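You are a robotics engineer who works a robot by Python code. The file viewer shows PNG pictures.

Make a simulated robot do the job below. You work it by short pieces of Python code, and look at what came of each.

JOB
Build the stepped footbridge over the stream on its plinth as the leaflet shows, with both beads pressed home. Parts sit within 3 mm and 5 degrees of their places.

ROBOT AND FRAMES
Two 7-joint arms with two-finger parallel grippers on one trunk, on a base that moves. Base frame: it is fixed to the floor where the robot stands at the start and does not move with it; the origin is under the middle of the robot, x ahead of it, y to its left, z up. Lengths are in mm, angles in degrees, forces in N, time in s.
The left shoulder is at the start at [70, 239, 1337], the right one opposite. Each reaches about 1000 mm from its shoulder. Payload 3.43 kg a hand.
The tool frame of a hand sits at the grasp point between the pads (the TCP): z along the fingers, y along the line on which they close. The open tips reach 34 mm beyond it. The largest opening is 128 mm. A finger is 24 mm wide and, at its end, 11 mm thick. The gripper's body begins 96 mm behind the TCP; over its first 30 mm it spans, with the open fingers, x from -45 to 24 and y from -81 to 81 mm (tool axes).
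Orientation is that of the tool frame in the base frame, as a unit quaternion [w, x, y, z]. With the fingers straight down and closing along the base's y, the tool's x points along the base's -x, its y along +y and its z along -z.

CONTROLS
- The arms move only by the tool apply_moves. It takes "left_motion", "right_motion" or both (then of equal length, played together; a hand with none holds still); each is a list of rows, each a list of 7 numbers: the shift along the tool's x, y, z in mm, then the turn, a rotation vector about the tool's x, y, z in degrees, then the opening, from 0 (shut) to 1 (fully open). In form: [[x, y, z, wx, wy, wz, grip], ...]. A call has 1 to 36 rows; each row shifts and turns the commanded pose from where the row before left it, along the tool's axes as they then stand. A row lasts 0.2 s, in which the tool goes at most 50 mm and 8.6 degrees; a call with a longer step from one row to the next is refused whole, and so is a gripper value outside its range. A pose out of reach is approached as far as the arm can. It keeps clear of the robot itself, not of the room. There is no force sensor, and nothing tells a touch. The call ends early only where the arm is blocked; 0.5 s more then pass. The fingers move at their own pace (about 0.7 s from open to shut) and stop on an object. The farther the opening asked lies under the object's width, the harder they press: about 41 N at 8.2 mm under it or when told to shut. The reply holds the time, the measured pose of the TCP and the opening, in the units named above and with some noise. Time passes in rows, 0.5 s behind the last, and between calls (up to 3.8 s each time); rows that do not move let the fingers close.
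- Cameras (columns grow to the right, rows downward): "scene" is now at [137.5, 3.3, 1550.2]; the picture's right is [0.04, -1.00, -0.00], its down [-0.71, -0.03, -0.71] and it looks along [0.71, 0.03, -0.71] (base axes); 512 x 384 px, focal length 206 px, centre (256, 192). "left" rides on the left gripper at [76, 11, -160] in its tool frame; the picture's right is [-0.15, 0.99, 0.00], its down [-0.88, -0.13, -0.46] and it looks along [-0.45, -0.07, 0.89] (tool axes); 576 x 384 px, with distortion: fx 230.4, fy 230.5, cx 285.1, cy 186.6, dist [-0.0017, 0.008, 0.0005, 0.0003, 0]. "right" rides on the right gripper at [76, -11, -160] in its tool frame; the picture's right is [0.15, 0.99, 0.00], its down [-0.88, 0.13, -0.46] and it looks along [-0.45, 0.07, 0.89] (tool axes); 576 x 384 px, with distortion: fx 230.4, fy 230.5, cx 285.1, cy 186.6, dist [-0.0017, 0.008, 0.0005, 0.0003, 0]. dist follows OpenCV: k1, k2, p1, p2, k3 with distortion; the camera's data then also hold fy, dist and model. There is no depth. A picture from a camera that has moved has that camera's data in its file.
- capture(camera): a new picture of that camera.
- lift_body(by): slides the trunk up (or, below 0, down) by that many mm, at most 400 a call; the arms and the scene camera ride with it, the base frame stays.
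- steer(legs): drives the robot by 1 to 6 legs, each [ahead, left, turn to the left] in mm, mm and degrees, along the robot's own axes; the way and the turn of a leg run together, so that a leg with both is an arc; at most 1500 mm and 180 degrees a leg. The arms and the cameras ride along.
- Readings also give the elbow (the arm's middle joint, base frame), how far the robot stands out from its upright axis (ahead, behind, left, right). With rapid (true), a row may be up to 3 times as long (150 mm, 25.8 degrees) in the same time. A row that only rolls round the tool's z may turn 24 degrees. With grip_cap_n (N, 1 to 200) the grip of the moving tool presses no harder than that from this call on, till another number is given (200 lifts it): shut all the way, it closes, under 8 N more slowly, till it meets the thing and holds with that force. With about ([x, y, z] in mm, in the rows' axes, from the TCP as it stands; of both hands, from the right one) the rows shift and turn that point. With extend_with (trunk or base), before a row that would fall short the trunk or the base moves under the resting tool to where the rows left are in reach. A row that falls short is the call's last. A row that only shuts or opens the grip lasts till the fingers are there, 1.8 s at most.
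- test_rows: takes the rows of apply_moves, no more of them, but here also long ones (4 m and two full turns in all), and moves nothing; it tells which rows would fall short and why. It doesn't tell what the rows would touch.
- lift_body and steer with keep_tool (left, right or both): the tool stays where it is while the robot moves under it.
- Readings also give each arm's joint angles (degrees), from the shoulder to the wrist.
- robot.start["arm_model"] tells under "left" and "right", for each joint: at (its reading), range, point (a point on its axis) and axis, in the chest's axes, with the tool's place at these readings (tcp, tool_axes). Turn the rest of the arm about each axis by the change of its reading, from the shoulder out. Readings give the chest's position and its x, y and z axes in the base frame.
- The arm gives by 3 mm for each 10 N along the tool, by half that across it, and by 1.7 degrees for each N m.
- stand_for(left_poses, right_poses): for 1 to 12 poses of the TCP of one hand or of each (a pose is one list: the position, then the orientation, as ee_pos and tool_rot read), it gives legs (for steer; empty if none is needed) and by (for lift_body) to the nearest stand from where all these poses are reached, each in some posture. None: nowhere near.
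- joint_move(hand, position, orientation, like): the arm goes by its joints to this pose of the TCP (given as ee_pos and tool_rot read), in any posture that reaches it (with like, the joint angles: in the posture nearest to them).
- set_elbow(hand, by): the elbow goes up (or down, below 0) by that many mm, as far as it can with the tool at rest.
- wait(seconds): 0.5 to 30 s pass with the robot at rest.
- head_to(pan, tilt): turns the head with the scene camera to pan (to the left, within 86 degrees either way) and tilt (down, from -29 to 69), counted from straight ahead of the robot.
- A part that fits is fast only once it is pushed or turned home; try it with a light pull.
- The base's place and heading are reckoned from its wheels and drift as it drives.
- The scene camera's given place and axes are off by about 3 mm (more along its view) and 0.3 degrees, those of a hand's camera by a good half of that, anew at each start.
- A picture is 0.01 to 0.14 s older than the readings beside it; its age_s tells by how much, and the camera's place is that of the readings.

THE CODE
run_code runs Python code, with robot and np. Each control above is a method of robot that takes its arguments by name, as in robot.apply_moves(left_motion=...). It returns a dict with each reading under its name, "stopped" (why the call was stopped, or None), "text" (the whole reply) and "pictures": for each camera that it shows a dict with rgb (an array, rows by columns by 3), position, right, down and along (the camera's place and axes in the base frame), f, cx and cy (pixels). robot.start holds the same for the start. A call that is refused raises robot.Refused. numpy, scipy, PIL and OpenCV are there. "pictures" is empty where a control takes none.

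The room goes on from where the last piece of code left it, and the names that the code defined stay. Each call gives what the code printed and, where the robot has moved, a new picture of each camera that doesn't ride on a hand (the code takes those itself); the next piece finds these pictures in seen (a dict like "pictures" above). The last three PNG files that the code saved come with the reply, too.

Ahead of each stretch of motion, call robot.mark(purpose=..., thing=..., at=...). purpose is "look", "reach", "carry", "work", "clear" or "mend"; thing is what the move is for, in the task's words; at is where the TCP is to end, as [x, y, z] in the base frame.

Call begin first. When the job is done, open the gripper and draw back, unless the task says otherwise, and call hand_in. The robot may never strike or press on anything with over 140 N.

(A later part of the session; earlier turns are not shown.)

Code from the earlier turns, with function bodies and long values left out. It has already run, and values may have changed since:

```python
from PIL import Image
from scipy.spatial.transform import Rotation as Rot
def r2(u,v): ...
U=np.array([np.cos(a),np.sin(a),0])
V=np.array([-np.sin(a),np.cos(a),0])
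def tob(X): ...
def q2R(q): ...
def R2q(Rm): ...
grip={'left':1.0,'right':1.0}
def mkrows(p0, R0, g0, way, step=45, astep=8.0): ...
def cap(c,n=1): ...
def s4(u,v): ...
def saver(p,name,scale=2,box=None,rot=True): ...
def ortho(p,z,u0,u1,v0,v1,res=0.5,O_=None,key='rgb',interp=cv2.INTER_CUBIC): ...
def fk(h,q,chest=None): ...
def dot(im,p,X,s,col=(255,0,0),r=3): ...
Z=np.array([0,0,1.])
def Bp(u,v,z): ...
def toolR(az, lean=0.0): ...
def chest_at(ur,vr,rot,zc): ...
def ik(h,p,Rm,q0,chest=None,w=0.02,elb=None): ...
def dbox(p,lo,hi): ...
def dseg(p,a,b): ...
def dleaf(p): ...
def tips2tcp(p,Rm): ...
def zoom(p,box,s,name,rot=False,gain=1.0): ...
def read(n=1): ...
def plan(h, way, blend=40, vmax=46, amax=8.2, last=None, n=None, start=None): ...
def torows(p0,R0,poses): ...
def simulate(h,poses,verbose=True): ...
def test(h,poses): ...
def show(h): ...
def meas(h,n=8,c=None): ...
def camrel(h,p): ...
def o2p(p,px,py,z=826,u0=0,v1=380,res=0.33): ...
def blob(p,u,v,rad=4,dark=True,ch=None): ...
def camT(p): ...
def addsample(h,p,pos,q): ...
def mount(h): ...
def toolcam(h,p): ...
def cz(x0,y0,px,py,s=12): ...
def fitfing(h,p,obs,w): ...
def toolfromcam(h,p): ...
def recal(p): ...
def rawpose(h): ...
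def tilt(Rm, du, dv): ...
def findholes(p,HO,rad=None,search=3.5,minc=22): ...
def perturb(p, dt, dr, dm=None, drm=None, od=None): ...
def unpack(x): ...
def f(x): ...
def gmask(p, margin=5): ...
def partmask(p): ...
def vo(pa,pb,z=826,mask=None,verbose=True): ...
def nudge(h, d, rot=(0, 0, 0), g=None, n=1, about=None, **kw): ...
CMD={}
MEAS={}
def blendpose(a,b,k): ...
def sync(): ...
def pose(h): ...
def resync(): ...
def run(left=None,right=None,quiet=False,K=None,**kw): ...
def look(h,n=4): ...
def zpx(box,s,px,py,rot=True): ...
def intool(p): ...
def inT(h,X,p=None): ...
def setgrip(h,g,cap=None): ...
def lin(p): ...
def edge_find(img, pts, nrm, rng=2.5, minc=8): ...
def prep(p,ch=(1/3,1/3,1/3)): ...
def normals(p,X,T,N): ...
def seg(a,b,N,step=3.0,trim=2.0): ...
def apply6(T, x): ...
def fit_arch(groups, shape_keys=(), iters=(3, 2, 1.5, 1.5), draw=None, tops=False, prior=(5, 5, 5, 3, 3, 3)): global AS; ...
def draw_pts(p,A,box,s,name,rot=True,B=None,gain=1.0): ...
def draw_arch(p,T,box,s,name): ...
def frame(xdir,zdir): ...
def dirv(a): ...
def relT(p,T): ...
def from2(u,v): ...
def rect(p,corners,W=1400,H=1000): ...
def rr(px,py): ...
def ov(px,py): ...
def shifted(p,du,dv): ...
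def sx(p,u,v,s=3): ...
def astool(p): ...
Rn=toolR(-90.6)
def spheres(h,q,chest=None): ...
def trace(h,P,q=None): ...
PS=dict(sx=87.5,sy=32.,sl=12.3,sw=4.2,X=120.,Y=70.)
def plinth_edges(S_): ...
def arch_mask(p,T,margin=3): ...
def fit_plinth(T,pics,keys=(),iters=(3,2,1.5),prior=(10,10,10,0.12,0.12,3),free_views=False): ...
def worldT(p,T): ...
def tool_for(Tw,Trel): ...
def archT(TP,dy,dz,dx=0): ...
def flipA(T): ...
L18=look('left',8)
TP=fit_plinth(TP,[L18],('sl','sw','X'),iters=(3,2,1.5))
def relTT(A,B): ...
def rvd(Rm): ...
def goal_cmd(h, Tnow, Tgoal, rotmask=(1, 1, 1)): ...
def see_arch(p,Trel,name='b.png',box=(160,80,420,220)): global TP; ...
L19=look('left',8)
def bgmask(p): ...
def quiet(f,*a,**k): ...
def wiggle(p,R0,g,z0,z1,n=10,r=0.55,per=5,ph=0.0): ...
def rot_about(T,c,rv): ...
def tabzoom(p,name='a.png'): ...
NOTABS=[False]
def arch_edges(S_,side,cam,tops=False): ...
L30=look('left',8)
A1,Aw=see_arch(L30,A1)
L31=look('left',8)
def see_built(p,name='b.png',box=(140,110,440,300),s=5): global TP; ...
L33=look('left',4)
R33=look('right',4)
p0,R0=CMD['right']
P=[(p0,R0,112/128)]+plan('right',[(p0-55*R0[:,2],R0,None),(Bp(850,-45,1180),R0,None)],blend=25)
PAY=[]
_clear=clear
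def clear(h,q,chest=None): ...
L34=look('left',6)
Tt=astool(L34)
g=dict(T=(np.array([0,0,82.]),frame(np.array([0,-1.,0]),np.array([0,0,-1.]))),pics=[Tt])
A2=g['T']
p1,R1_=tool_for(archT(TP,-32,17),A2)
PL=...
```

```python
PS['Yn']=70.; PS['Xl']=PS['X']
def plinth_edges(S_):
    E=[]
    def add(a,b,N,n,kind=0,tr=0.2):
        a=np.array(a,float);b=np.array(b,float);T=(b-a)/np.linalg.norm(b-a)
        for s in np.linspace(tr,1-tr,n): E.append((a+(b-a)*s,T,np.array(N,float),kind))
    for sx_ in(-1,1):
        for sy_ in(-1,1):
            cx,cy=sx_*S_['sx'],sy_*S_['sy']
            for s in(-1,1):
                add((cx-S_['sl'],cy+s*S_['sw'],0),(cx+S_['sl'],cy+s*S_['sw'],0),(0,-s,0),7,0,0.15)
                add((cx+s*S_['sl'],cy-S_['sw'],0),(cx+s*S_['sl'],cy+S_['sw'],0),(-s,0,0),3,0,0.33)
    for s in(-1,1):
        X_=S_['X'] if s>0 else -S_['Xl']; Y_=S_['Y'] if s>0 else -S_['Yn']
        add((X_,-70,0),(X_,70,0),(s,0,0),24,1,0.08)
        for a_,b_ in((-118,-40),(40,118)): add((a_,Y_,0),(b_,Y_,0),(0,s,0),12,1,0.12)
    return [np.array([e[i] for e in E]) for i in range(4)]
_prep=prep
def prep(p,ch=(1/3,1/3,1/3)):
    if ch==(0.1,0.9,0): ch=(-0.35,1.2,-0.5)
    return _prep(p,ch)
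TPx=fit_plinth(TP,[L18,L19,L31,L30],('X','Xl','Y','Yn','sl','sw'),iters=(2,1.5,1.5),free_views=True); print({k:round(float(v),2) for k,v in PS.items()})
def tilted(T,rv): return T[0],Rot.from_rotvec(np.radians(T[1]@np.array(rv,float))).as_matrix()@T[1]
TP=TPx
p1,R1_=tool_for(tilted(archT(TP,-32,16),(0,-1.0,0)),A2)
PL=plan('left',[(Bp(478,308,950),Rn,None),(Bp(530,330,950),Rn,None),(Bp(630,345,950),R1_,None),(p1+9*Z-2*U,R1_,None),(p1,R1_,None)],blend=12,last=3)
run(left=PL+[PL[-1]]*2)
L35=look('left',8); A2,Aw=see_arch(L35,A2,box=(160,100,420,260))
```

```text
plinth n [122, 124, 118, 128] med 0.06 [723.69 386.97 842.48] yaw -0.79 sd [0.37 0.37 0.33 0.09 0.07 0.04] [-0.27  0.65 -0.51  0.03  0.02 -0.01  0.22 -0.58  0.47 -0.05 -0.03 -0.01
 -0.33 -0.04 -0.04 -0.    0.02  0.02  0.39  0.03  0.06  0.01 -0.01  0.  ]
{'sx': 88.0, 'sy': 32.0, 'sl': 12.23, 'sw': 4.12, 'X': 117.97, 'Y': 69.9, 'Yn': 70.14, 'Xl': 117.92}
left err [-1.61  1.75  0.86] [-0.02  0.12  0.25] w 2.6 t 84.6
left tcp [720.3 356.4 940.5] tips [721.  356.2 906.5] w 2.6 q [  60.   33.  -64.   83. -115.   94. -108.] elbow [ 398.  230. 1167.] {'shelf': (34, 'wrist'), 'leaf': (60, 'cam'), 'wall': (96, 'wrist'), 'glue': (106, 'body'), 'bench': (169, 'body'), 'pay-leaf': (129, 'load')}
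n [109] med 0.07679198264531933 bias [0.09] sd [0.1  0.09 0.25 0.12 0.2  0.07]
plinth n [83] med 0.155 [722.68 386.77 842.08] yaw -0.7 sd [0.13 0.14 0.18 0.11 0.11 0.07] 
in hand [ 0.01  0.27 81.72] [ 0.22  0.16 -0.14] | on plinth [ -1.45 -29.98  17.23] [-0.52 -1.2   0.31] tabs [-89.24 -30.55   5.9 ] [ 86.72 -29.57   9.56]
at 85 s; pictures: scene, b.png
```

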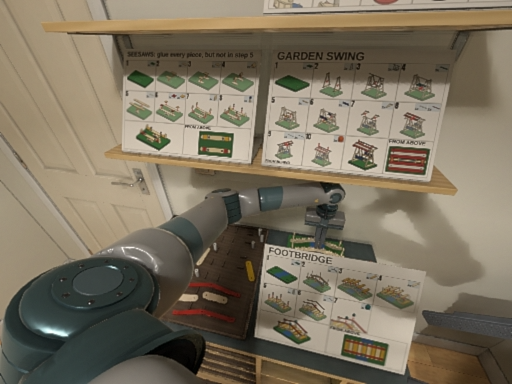

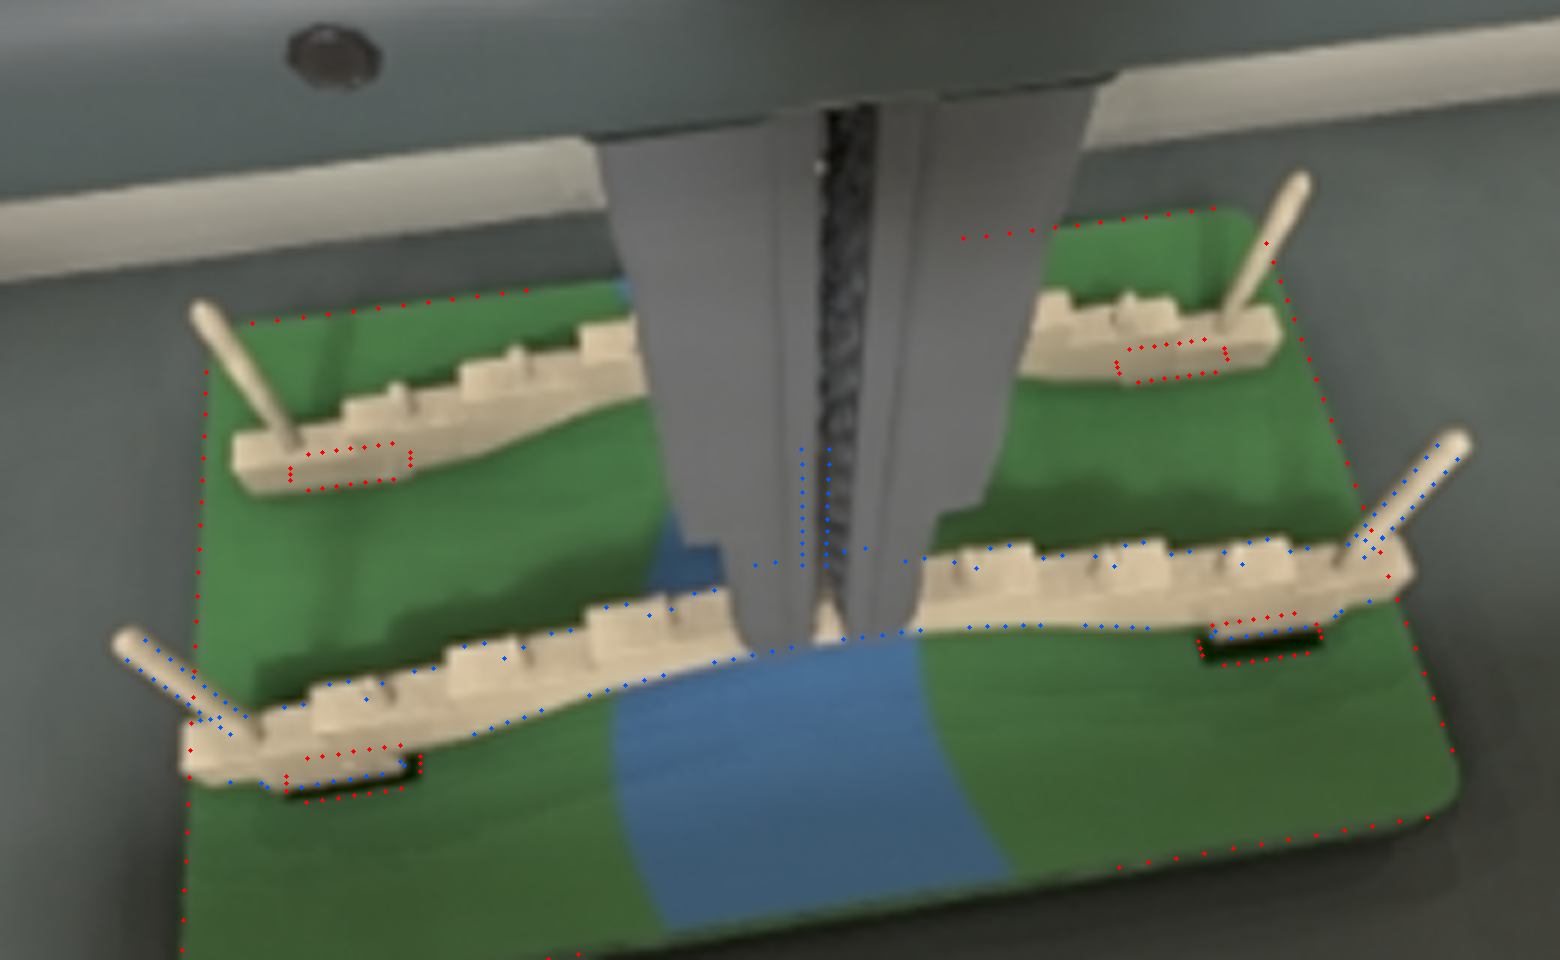

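```python
_pe=plinth_edges; DROP=[True]
def plinth_edges(S_):
    E=_pe(S_)
    if DROP[0]:
        k=~((E[3]==1)&(E[2][:,1]<-0.5)); E=[e[k] for e in E]
    return E
A2,Aw=see_arch(L35,A2,box=(160,100,420,260))
p1,R1_=goal_cmd('left',Aw,tilted(archT(TP,-32,12.9),(0,-1.0,0)),(0.3,0.3,1))
run(left=[(p1+3*Z,R1_,0),(p1+1.6*Z,R1_,0),(p1+0.6*Z,R1_,0),(p1,R1_,0),(p1,R1_,0),(p1,R1_,0)],K=0,quiet=True)
L36=look('left',8); A2,Aw=see_arch(L36,A2,box=(160,100,420,260))
```

```text
n [109] med 0.07743969604076206 bias [0.09] sd [0.1  0.09 0.25 0.12 0.2  0.07]
plinth n [58] med 0.042 [722.61 387.4  841.71] yaw -0.79 sd [0.12 0.11 0.17 0.1  0.11 0.07] 
in hand [ 0.01  0.27 81.72] [0. 0. 0.] | on plinth [ -1.3  -30.68  17.47] [-0.25 -1.1   0.4 ] tabs [-89.1  -31.34   6.28] [ 86.87 -30.11   9.65]
left err [-1.44  0.81 -0.07] [-0.1  -0.02 -0.03] w 2.6 t 85.8
n [107] med 0.08748380583427295 bias [0.1] sd [0.1  0.09 0.24 0.12 0.19 0.07]
plinth n [51] med 0.042 [722.95 387.71 841.85] yaw -0.92 sd [0.12 0.22 0.17 0.11 0.11 0.09] 
in hand [-0.17  0.21 82.03] [ 0.15 -0.17 -0.07] | on plinth [ -0.88 -32.19  11.99] [-0.   -1.16  0.07] tabs [-88.67 -32.29   0.7 ] [ 87.3  -32.08   4.27]
at 86 s; pictures: scene, b.png
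```

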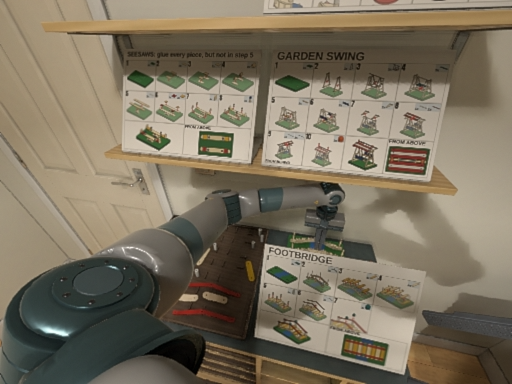

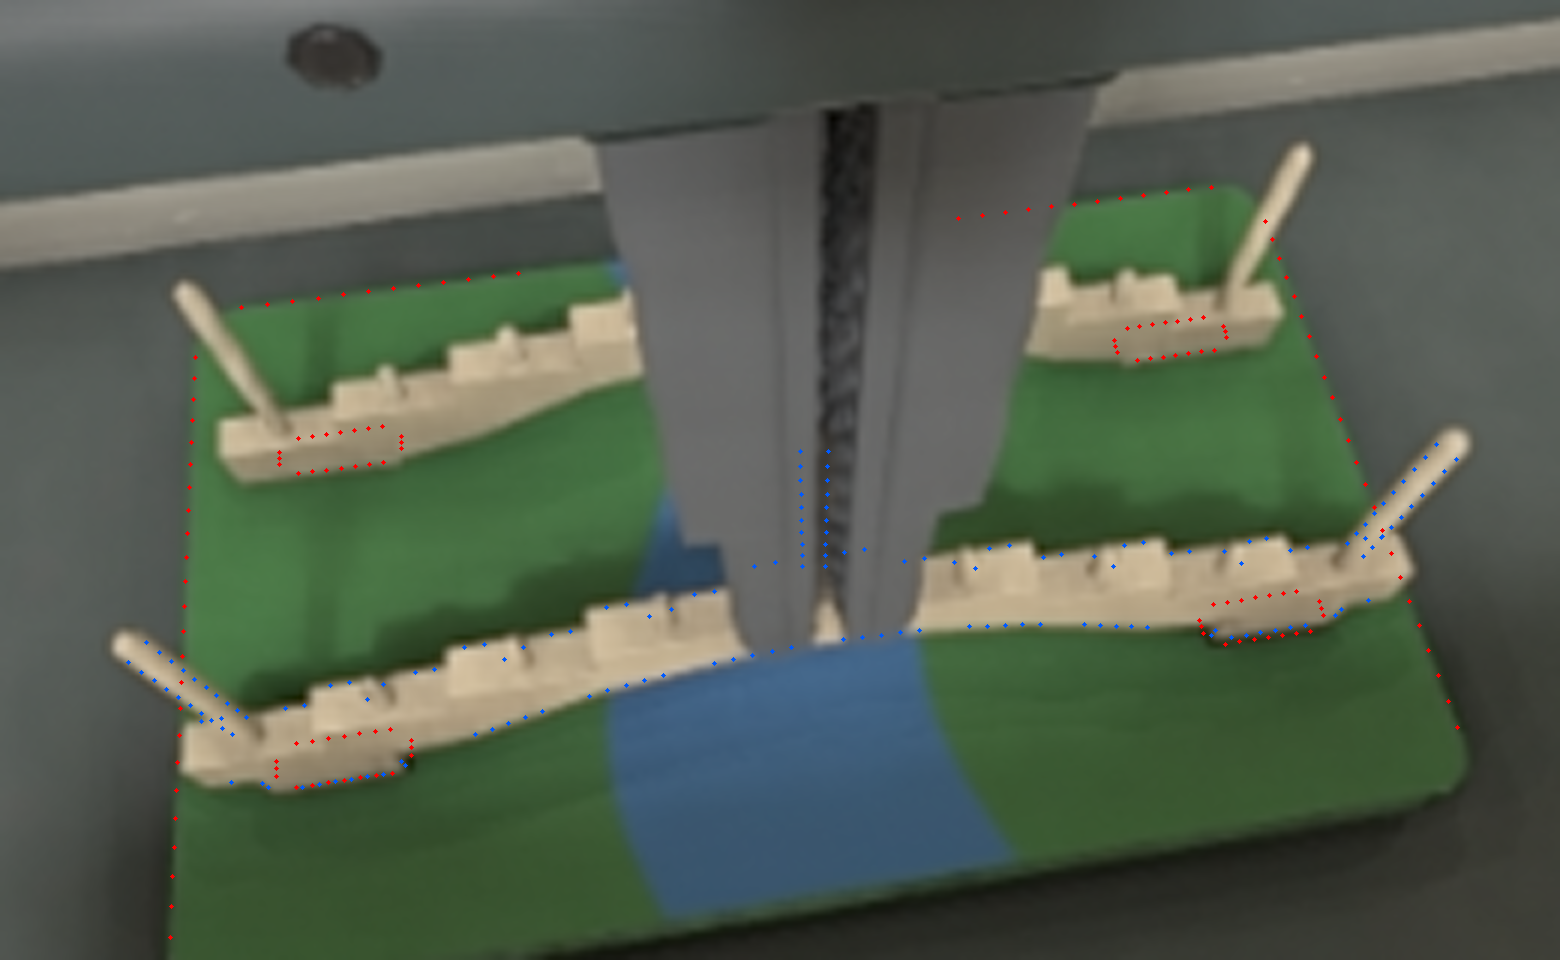

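```python
p0,R0=CMD['left']; pa=p0+0.75*U+0.2*V
P=[(p0+0.7*Z+0.5*U,R0,0),(pa+0.6*Z,R0,0)]+wiggle(pa,R0,0,0.4,-1.3,n=10,r=0.55)+[(pa-2.0*Z,R0,0),(pa-2.5*Z,R0,0),(pa-2.5*Z,R0,0)]
run(left=P,K=0,quiet=True)
L37=look('left',8); _,Aw=see_arch(L37,A2,box=(160,100,420,260))
Aw=worldT(L37,A2); rel=relTT(TP,Aw)
with np.printoptions(precision=2): print('rigid',rel[0]+rel[1]@np.array([-88,0,-10]),rel[0]+rel[1]@np.array([88,0,-10]))
Image.fromarray(np.concatenate([tabzoom(L36),tabzoom(L37)])).save('a.png')
```

```text
left err [-0.27  0.64  2.03] [-0.17  0.57  0.07] w 2.6 t 88.9
n [106] med 0.08026401767219973 bias [0.08] sd [0.1  0.09 0.26 0.13 0.2  0.07]
plinth n [50] med 0.043 [722.92 387.22 842.12] yaw -0.94 sd [0.12 0.22 0.17 0.11 0.11 0.09] 
in hand [-0.07  0.31 81.94] [-0.11  0.11 -0.45] | on plinth [  0.13 -31.89  11.33] [-0.08 -0.5   0.63] tabs [-87.78 -32.87   1.07] [ 88.2  -30.93   2.59]
rigid [-87.67 -32.06   0.3 ] [ 88.32 -31.5    2.18]
at 89 s; pictures: scene, b.png, a.png
```

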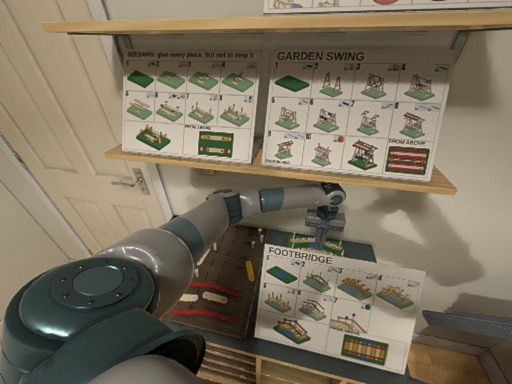

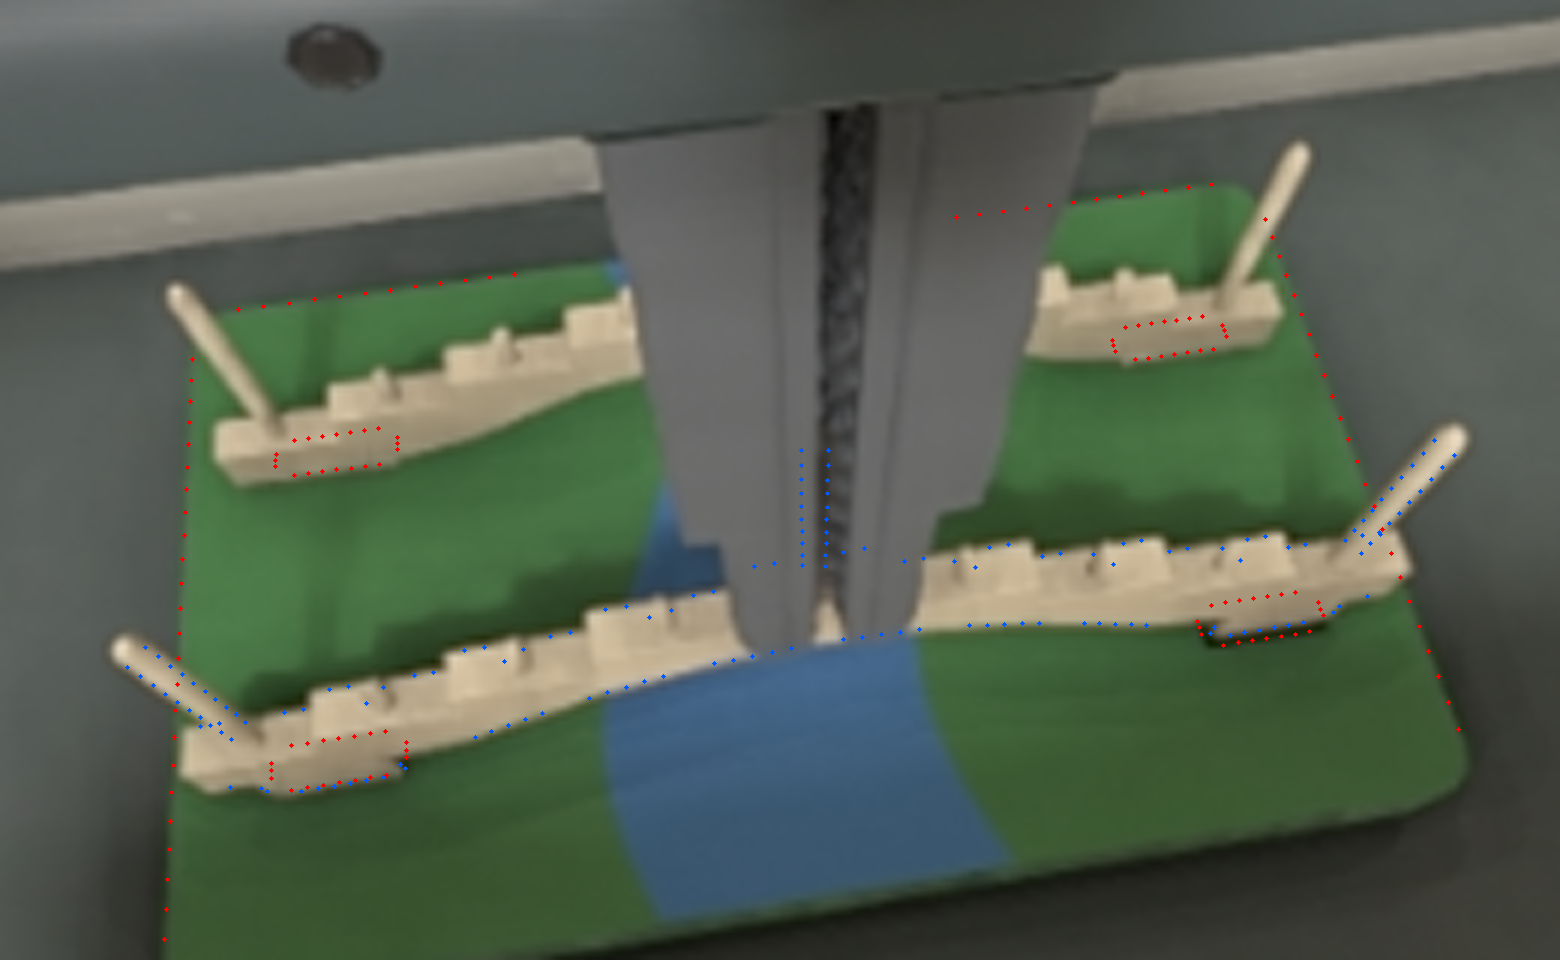

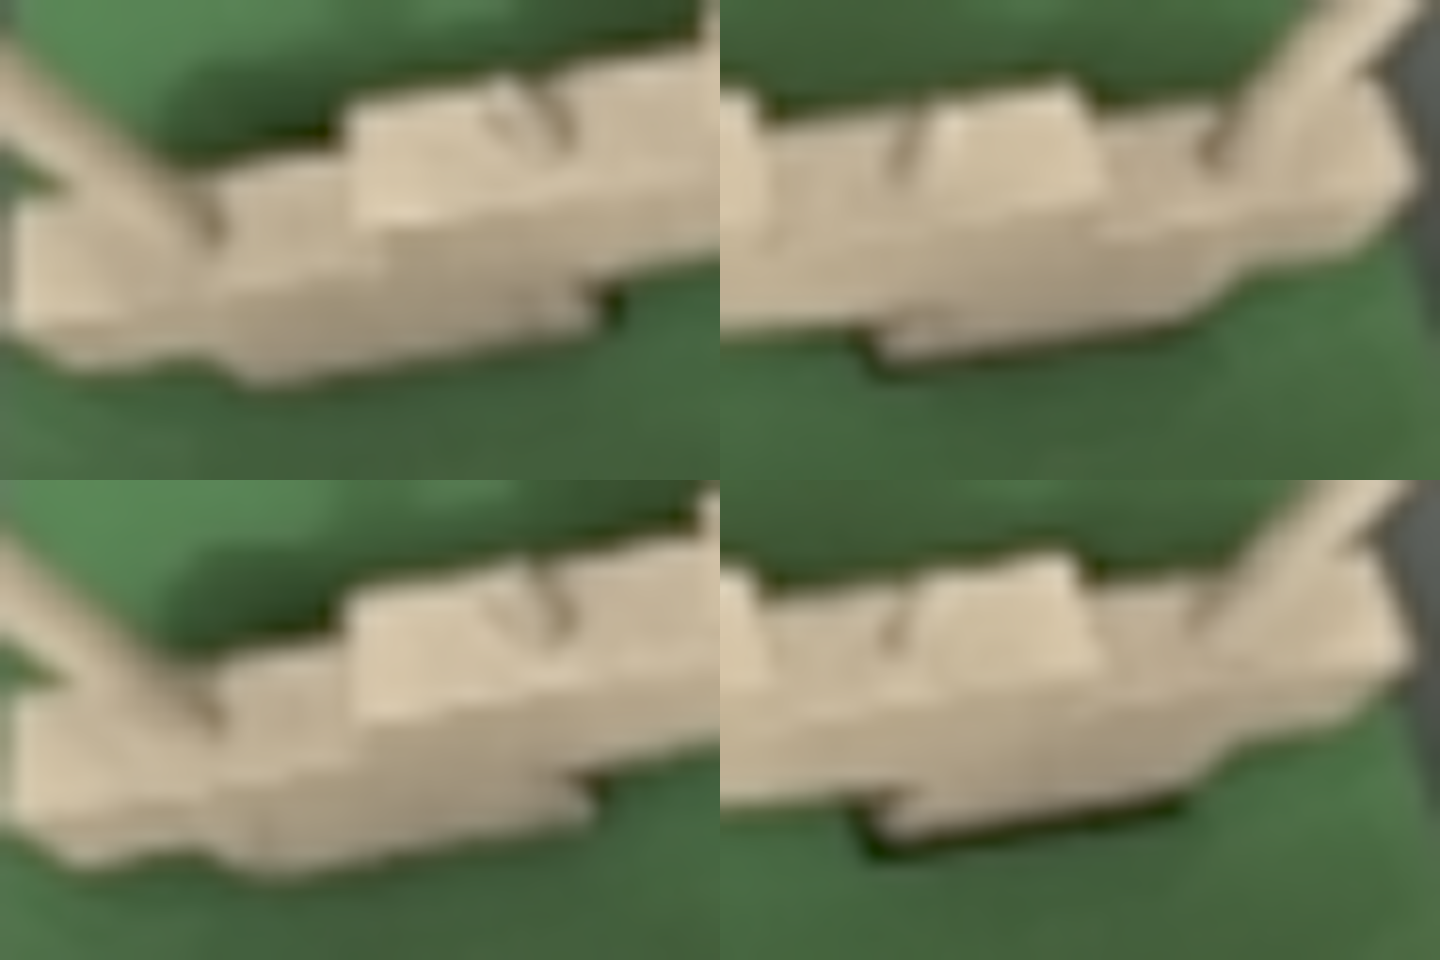

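```python
A2=relT(L37,quiet(see_arch,L37,A2)[1]); Aw=worldT(L37,A2)
def arch_by_edge(TP,y,z,roll,x=0,pitch=0):
    Rr=TP[1]@Rot.from_rotvec(np.radians([roll,pitch,0])).as_matrix()
    e=TP[0]+TP[1]@np.array([x,y,z]); return e-Rr@np.array([0,4,-10.]),Rr
# the command stands about 2 mm below the hand (contact), so plan from where it would hang free
CM=CMD['left']; free=(Aw[0]-1.9*Z,Rot.from_rotvec(np.radians(-0.55*V)).as_matrix()@Aw[1])
def goal2(Tfree,Tgoal):
    dR=Tgoal[1]@Tfree[1].T; pm=MEAS['left'][0]-1.9*Z
    return CM[0]+(Tgoal[0]+dR@(pm-Tfree[0])-pm),dR@CM[1]
p1,R1_=goal2(free,arch_by_edge(TP,-28.9,2.0,-5))
pm,Rm=blendpose(CM,(p1,R1_),0.5)
run(left=[(CM[0]+3.6*Z,CM[1],0),(pm+2.5*Z,Rm,0),(p1+1.0*Z,R1_,0),(p1,R1_,0),(p1,R1_,0),(p1,R1_,0)],K=0,quiet=True,grip_cap_n=45)
L38=look('left',8); A2,Aw=see_arch(L38,A2,box=(160,100,420,260))
def edges(Aw):
    rel=relTT(TP,Aw)
    with np.printoptions(precision=2): print('back edges',rel[0]+rel[1]@np.array([-88,4,-10]),rel[0]+rel[1]@np.array([88,4,-10]))
edges(Aw)
```

```text
left err [0.02 0.14 1.3 ] [ 0.12 -0.16  0.22] w 2.6 t 90.2
n [113] med 0.09335078674993486 bias [0.09] sd [0.09 0.09 0.25 0.12 0.19 0.07]
plinth n [48] med 0.029 [723.62 386.92 842.82] yaw -0.82 sd [0.12 0.2  0.17 0.11 0.11 0.09] 
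in hand [-0.02  0.16 81.83] [-0.26 -0.01 -0.46] | on plinth [  0.76 -31.78  12.9 ] [-4.78  0.07  0.48] tabs [-87.24 -33.3    3.57] [ 88.75 -31.84   3.31]
back edges [-87.28 -29.36   2.74] [ 88.72 -27.9    2.47]
at 90 s; pictures: scene, b.png
```

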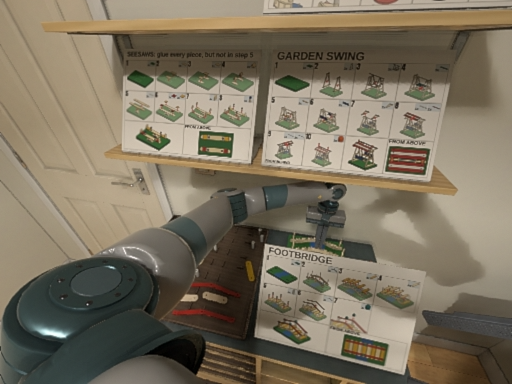

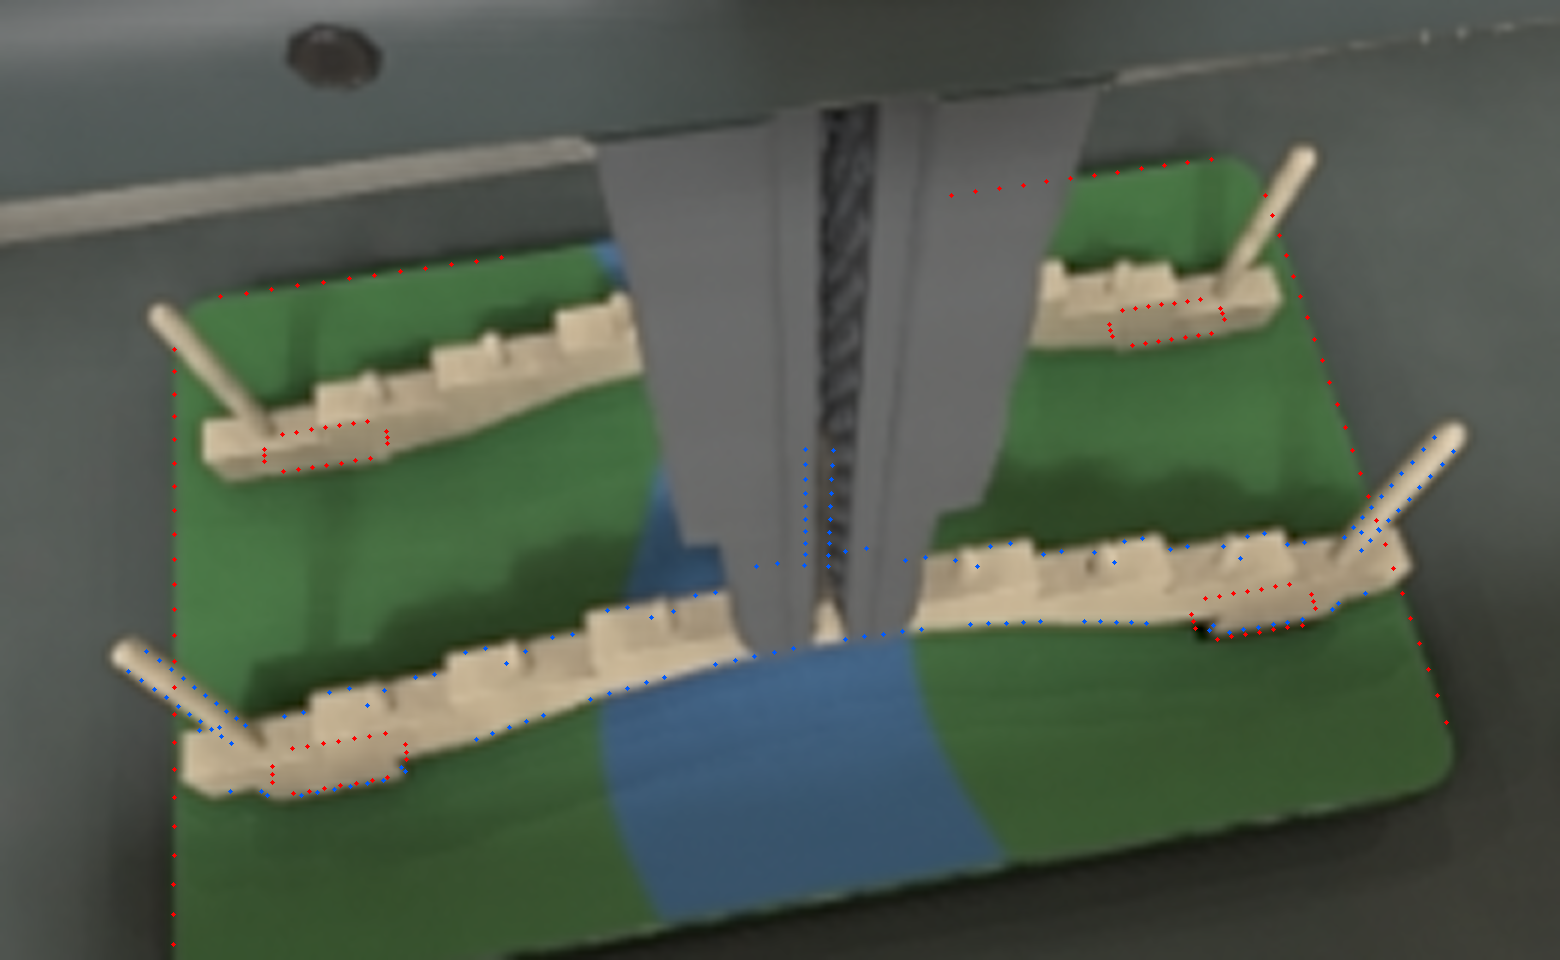

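```python
p1,R1_=goal_cmd('left',Aw,arch_by_edge(TP,-28.9,0.0,-5),(0,0,1))
seq=[(0,0,1.6),(0,0,0.8),(0.3,0,0.2),(0.3,0,-0.1),(-0.5,0,-0.3),(-0.6,0,-0.5),(0.3,0,-0.7),(0.6,0,-0.9),(0,0.5,-1.2),(0,1.1,-1.6),(0,1.6,-2.2),(0,1.6,-2.9),(0,1.5,-3.0)]
run(left=[(p1+x*U+y*V+z*Z,R1_,0) for x,y,z in seq],K=0,quiet=True)
L39=look('left',8); A2,Aw=see_arch(L39,A2,box=(160,100,420,260)); edges(Aw)
Image.fromarray(np.concatenate([tabzoom(L38),tabzoom(L39)])).save('a.png')
```

```text
left err [ 0.02 -1.35  4.69] [-0.23 -0.08  0.01] w 2.6 t 93.0
n [114] med 0.09654830237713 bias [0.12] sd [0.1  0.09 0.26 0.12 0.19 0.07]
plinth n [44] med 0.027 [723.52 386.56 843.54] yaw -0.98 sd [0.13 0.22 0.17 0.11 0.11 0.09] 
in hand [-0.08  0.18 82.03] [-0.02 -0.04 -0.14] | on plinth [  0.03 -32.09   9.84] [-5.14  0.2   0.09] tabs [-88.   -33.07   0.68] [ 88.   -32.82   0.06]
back edges [-88.01 -29.13  -0.17] [ 87.99 -28.88  -0.79]
at 93 s; pictures: scene, b.png, a.png
```

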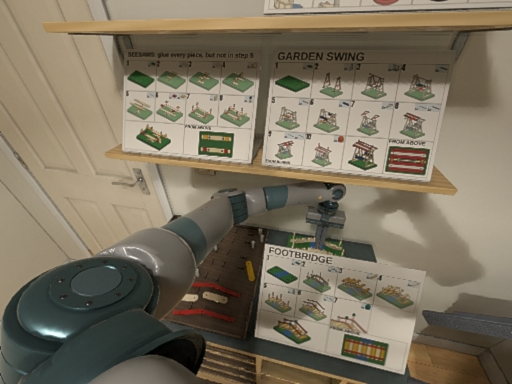

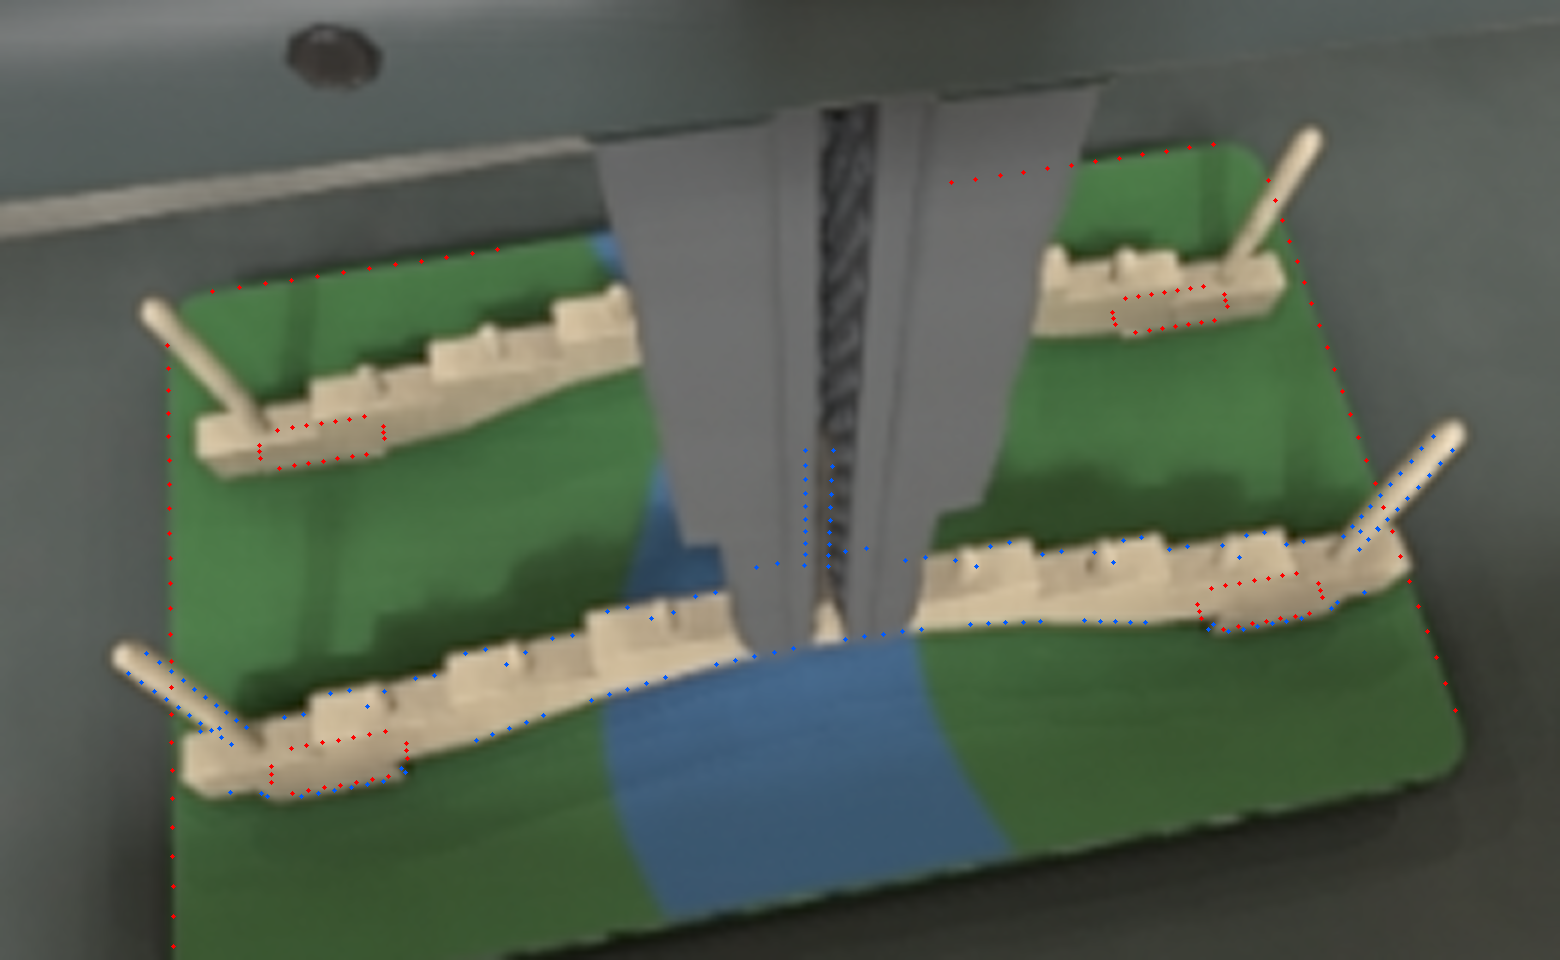

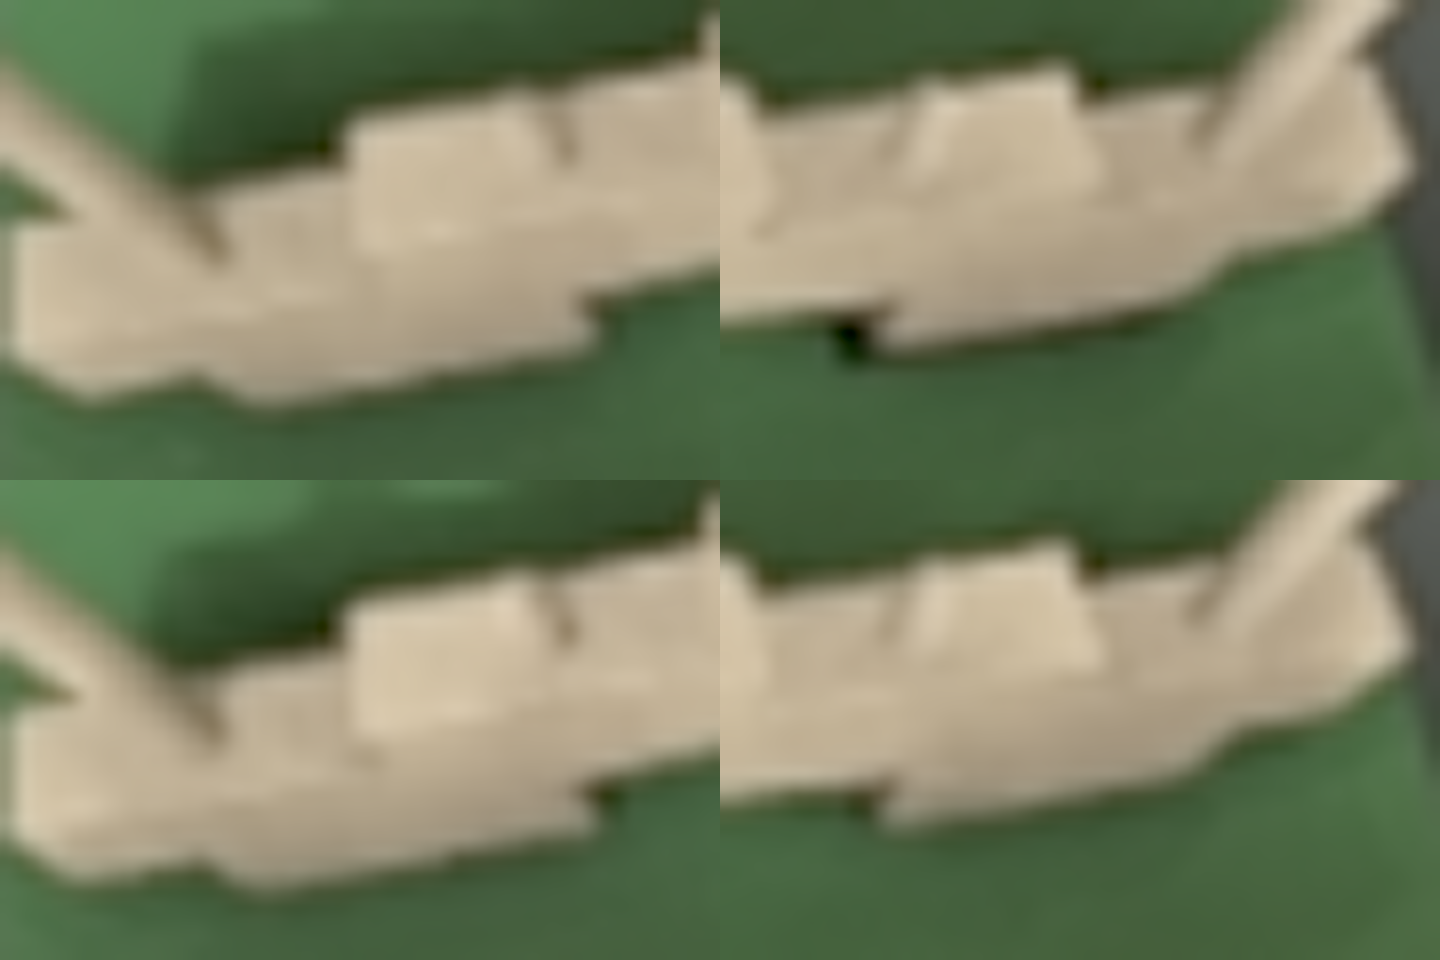

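```python
seq=[(0,1.6,-1.6),(0,2.0,-1.0),(0,2.6,-0.9),(0,3.0,-1.0),(0,3.0,-1.5),(0,2.8,-2.2),(0,2.6,-2.6),(0,2.6,-2.6)]
run(left=[(p1+x*U+y*V+z*Z,R1_,0) for x,y,z in seq],K=0,quiet=True)
L40=look('left',8); A2,Aw=see_arch(L40,A2,box=(160,100,420,260)); edges(Aw)
Image.fromarray(np.concatenate([tabzoom(L39),tabzoom(L40)])).save('a.png')
```

```text
left err [ 0.05  0.01 -0.06] [-0.32 -0.03  0.19] w 2.6 t 94.7
n [110] med 0.09834211042433136 bias [0.03] sd [0.1  0.1  0.27 0.13 0.2  0.07]
plinth n [44] med 0.035 [723.54 387.39 841.57] yaw -0.85 sd [0.13 0.22 0.17 0.11 0.11 0.09] 
in hand [ 0.52  0.18 81.56] [0.03 0.36 0.1 ] | on plinth [ -0.12 -31.12   8.  ] [-5.58  0.22  0.06] tabs [-88.16 -32.11  -1.11] [ 87.84 -31.98  -1.8 ]
back edges [-88.16 -28.18  -2.  ] [ 87.84 -28.05  -2.69]
at 95 s; pictures: scene, b.png, a.png
```

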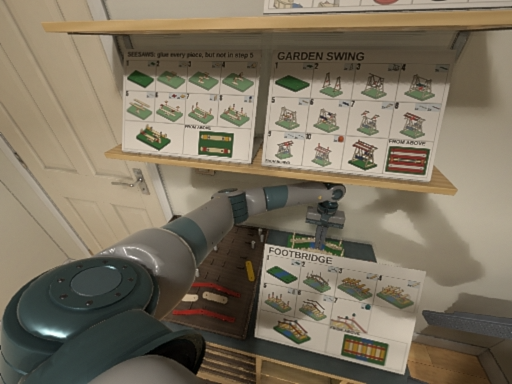

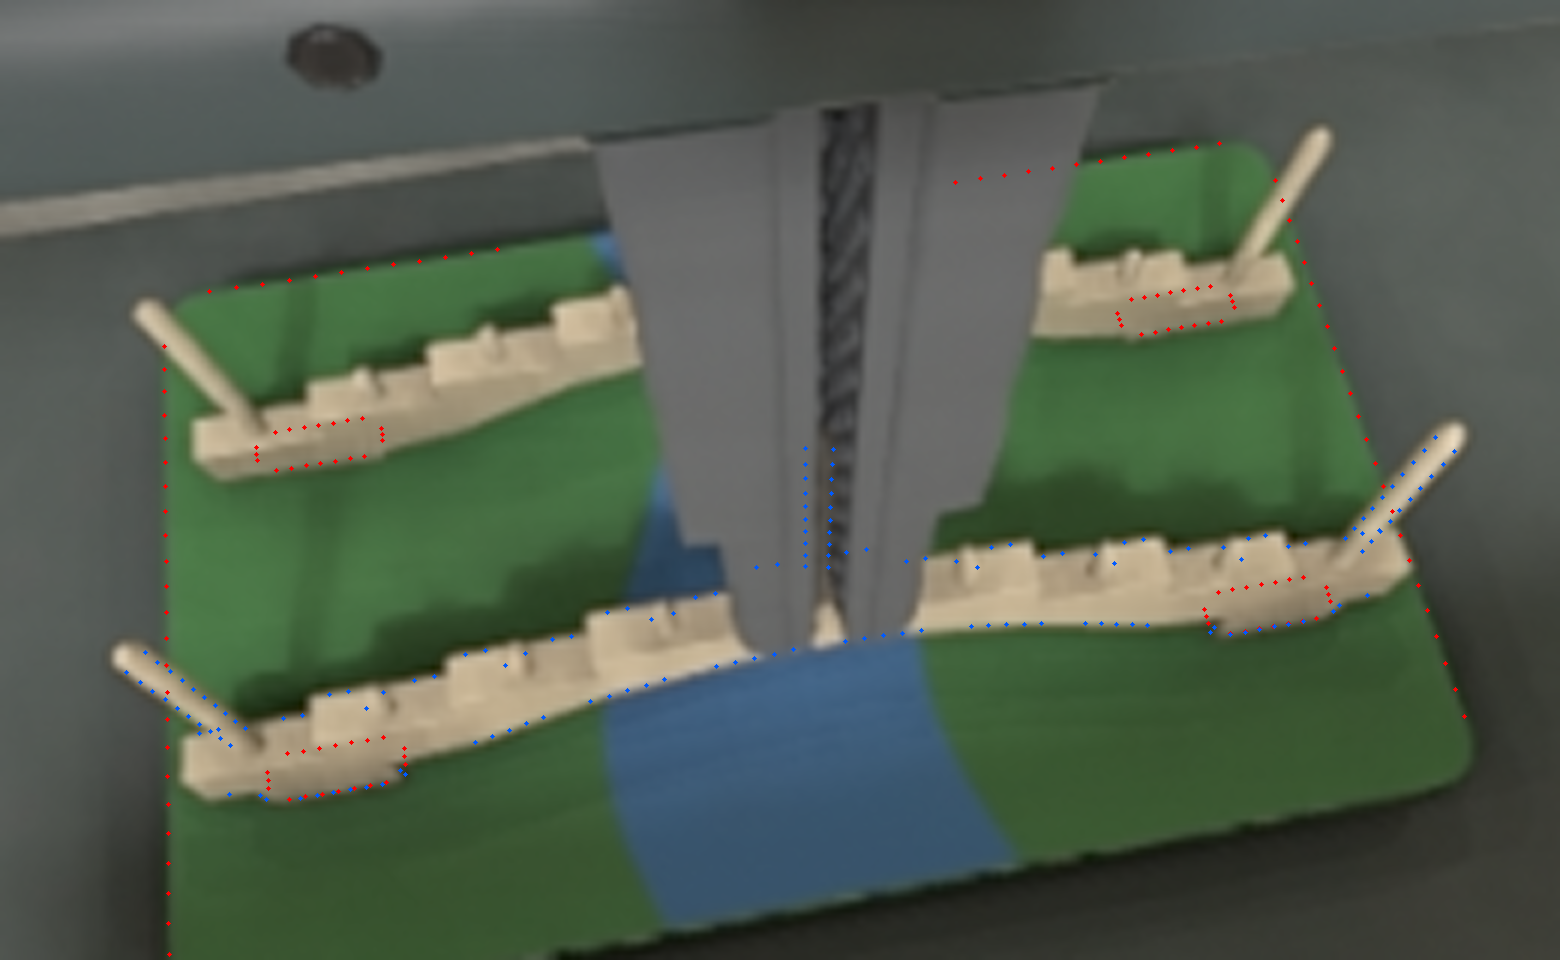

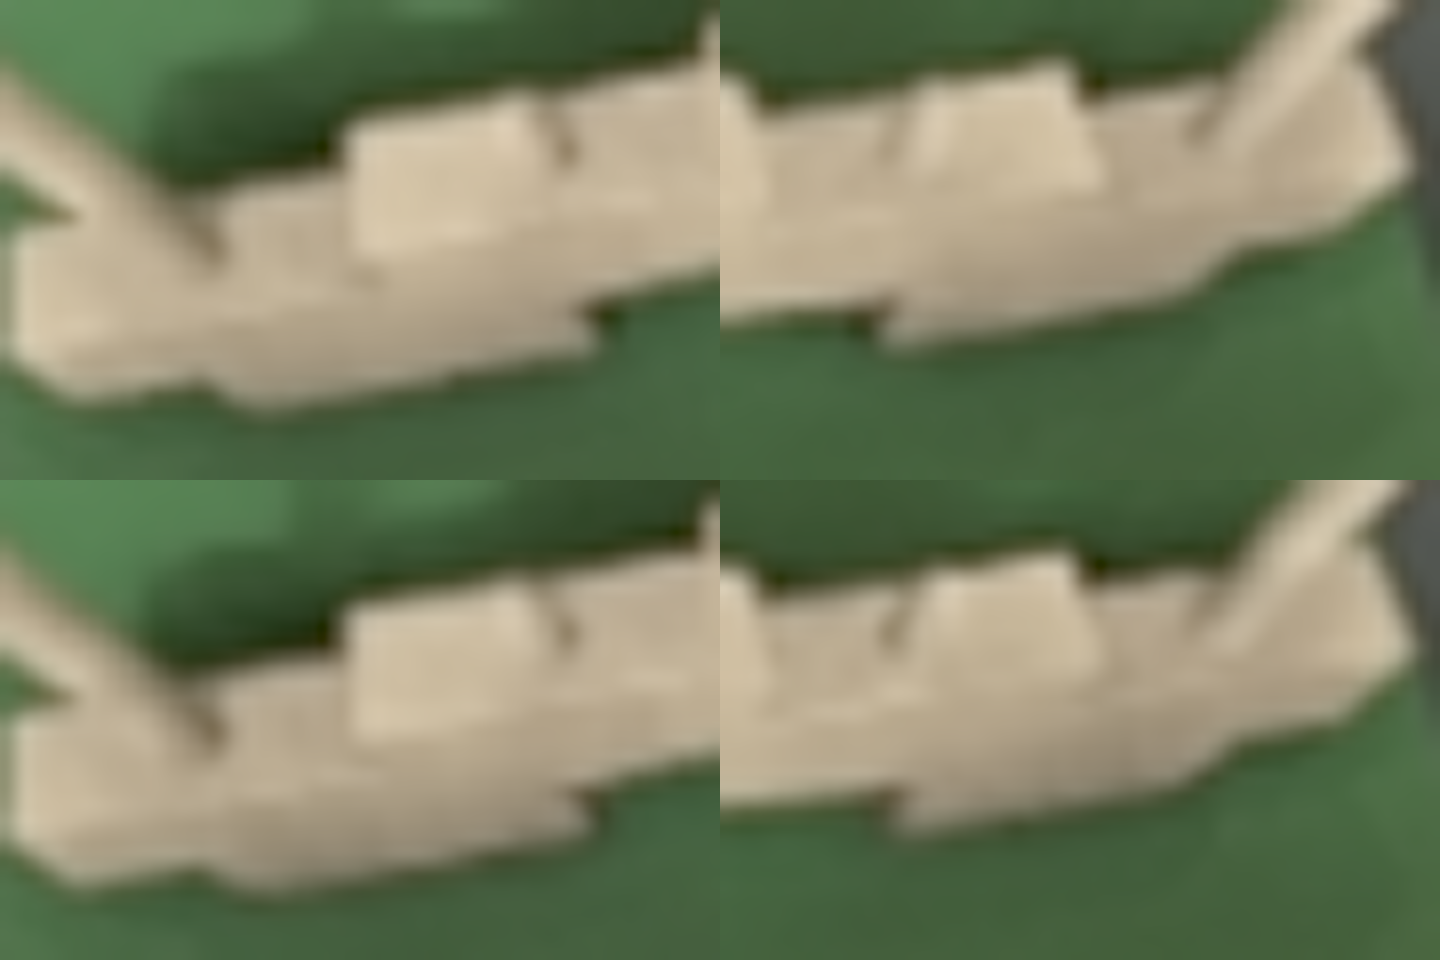

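```python
NOTABS[0]=True
c=TP[0]+TP[1]@np.array([0,-32,-1.5]); T0=(CMD['left'][0]-1.5*V,CMD['left'][1]); P=[]
for z,a_ in ((0.5,1.0),(1.3,2.5),(2.5,4.0),(4.0,5.0),(5.8,5.1),(7.4,5.1),(8.4,5.1),(8.9,5.1)):
    pp,RR_=rot_about(T0,c,(a_,0,0)); P.append((pp-z*Z,RR_,0))
run(left=P,K=0,quiet=True)
L41=look('left',8); _,Aw=see_arch(L41,A2,box=(160,100,420,260))
```

```text
left err [-0.29 -0.63  4.56] [ 0.04 -0.15  0.15] w 2.6 t 96.6
n [87] med 0.08286147899946403 bias [0.13] sd [0.12 0.16 0.31 0.21 0.3  0.11]
plinth n [53] med 0.036 [723.6  386.18 843.81] yaw -0.79 sd [0.12 0.22 0.15 0.11 0.1  0.09] 
in hand [ 0.68  0.14 82.05] [0.87 0.27 0.2 ] | on plinth [ -0.38 -32.54   0.89] [-0.4  -0.66 -0.24] tabs [-88.26 -32.25  -9.63] [ 87.73 -32.97  -7.6 ]
at 97 s; pictures: scene, b.png
```

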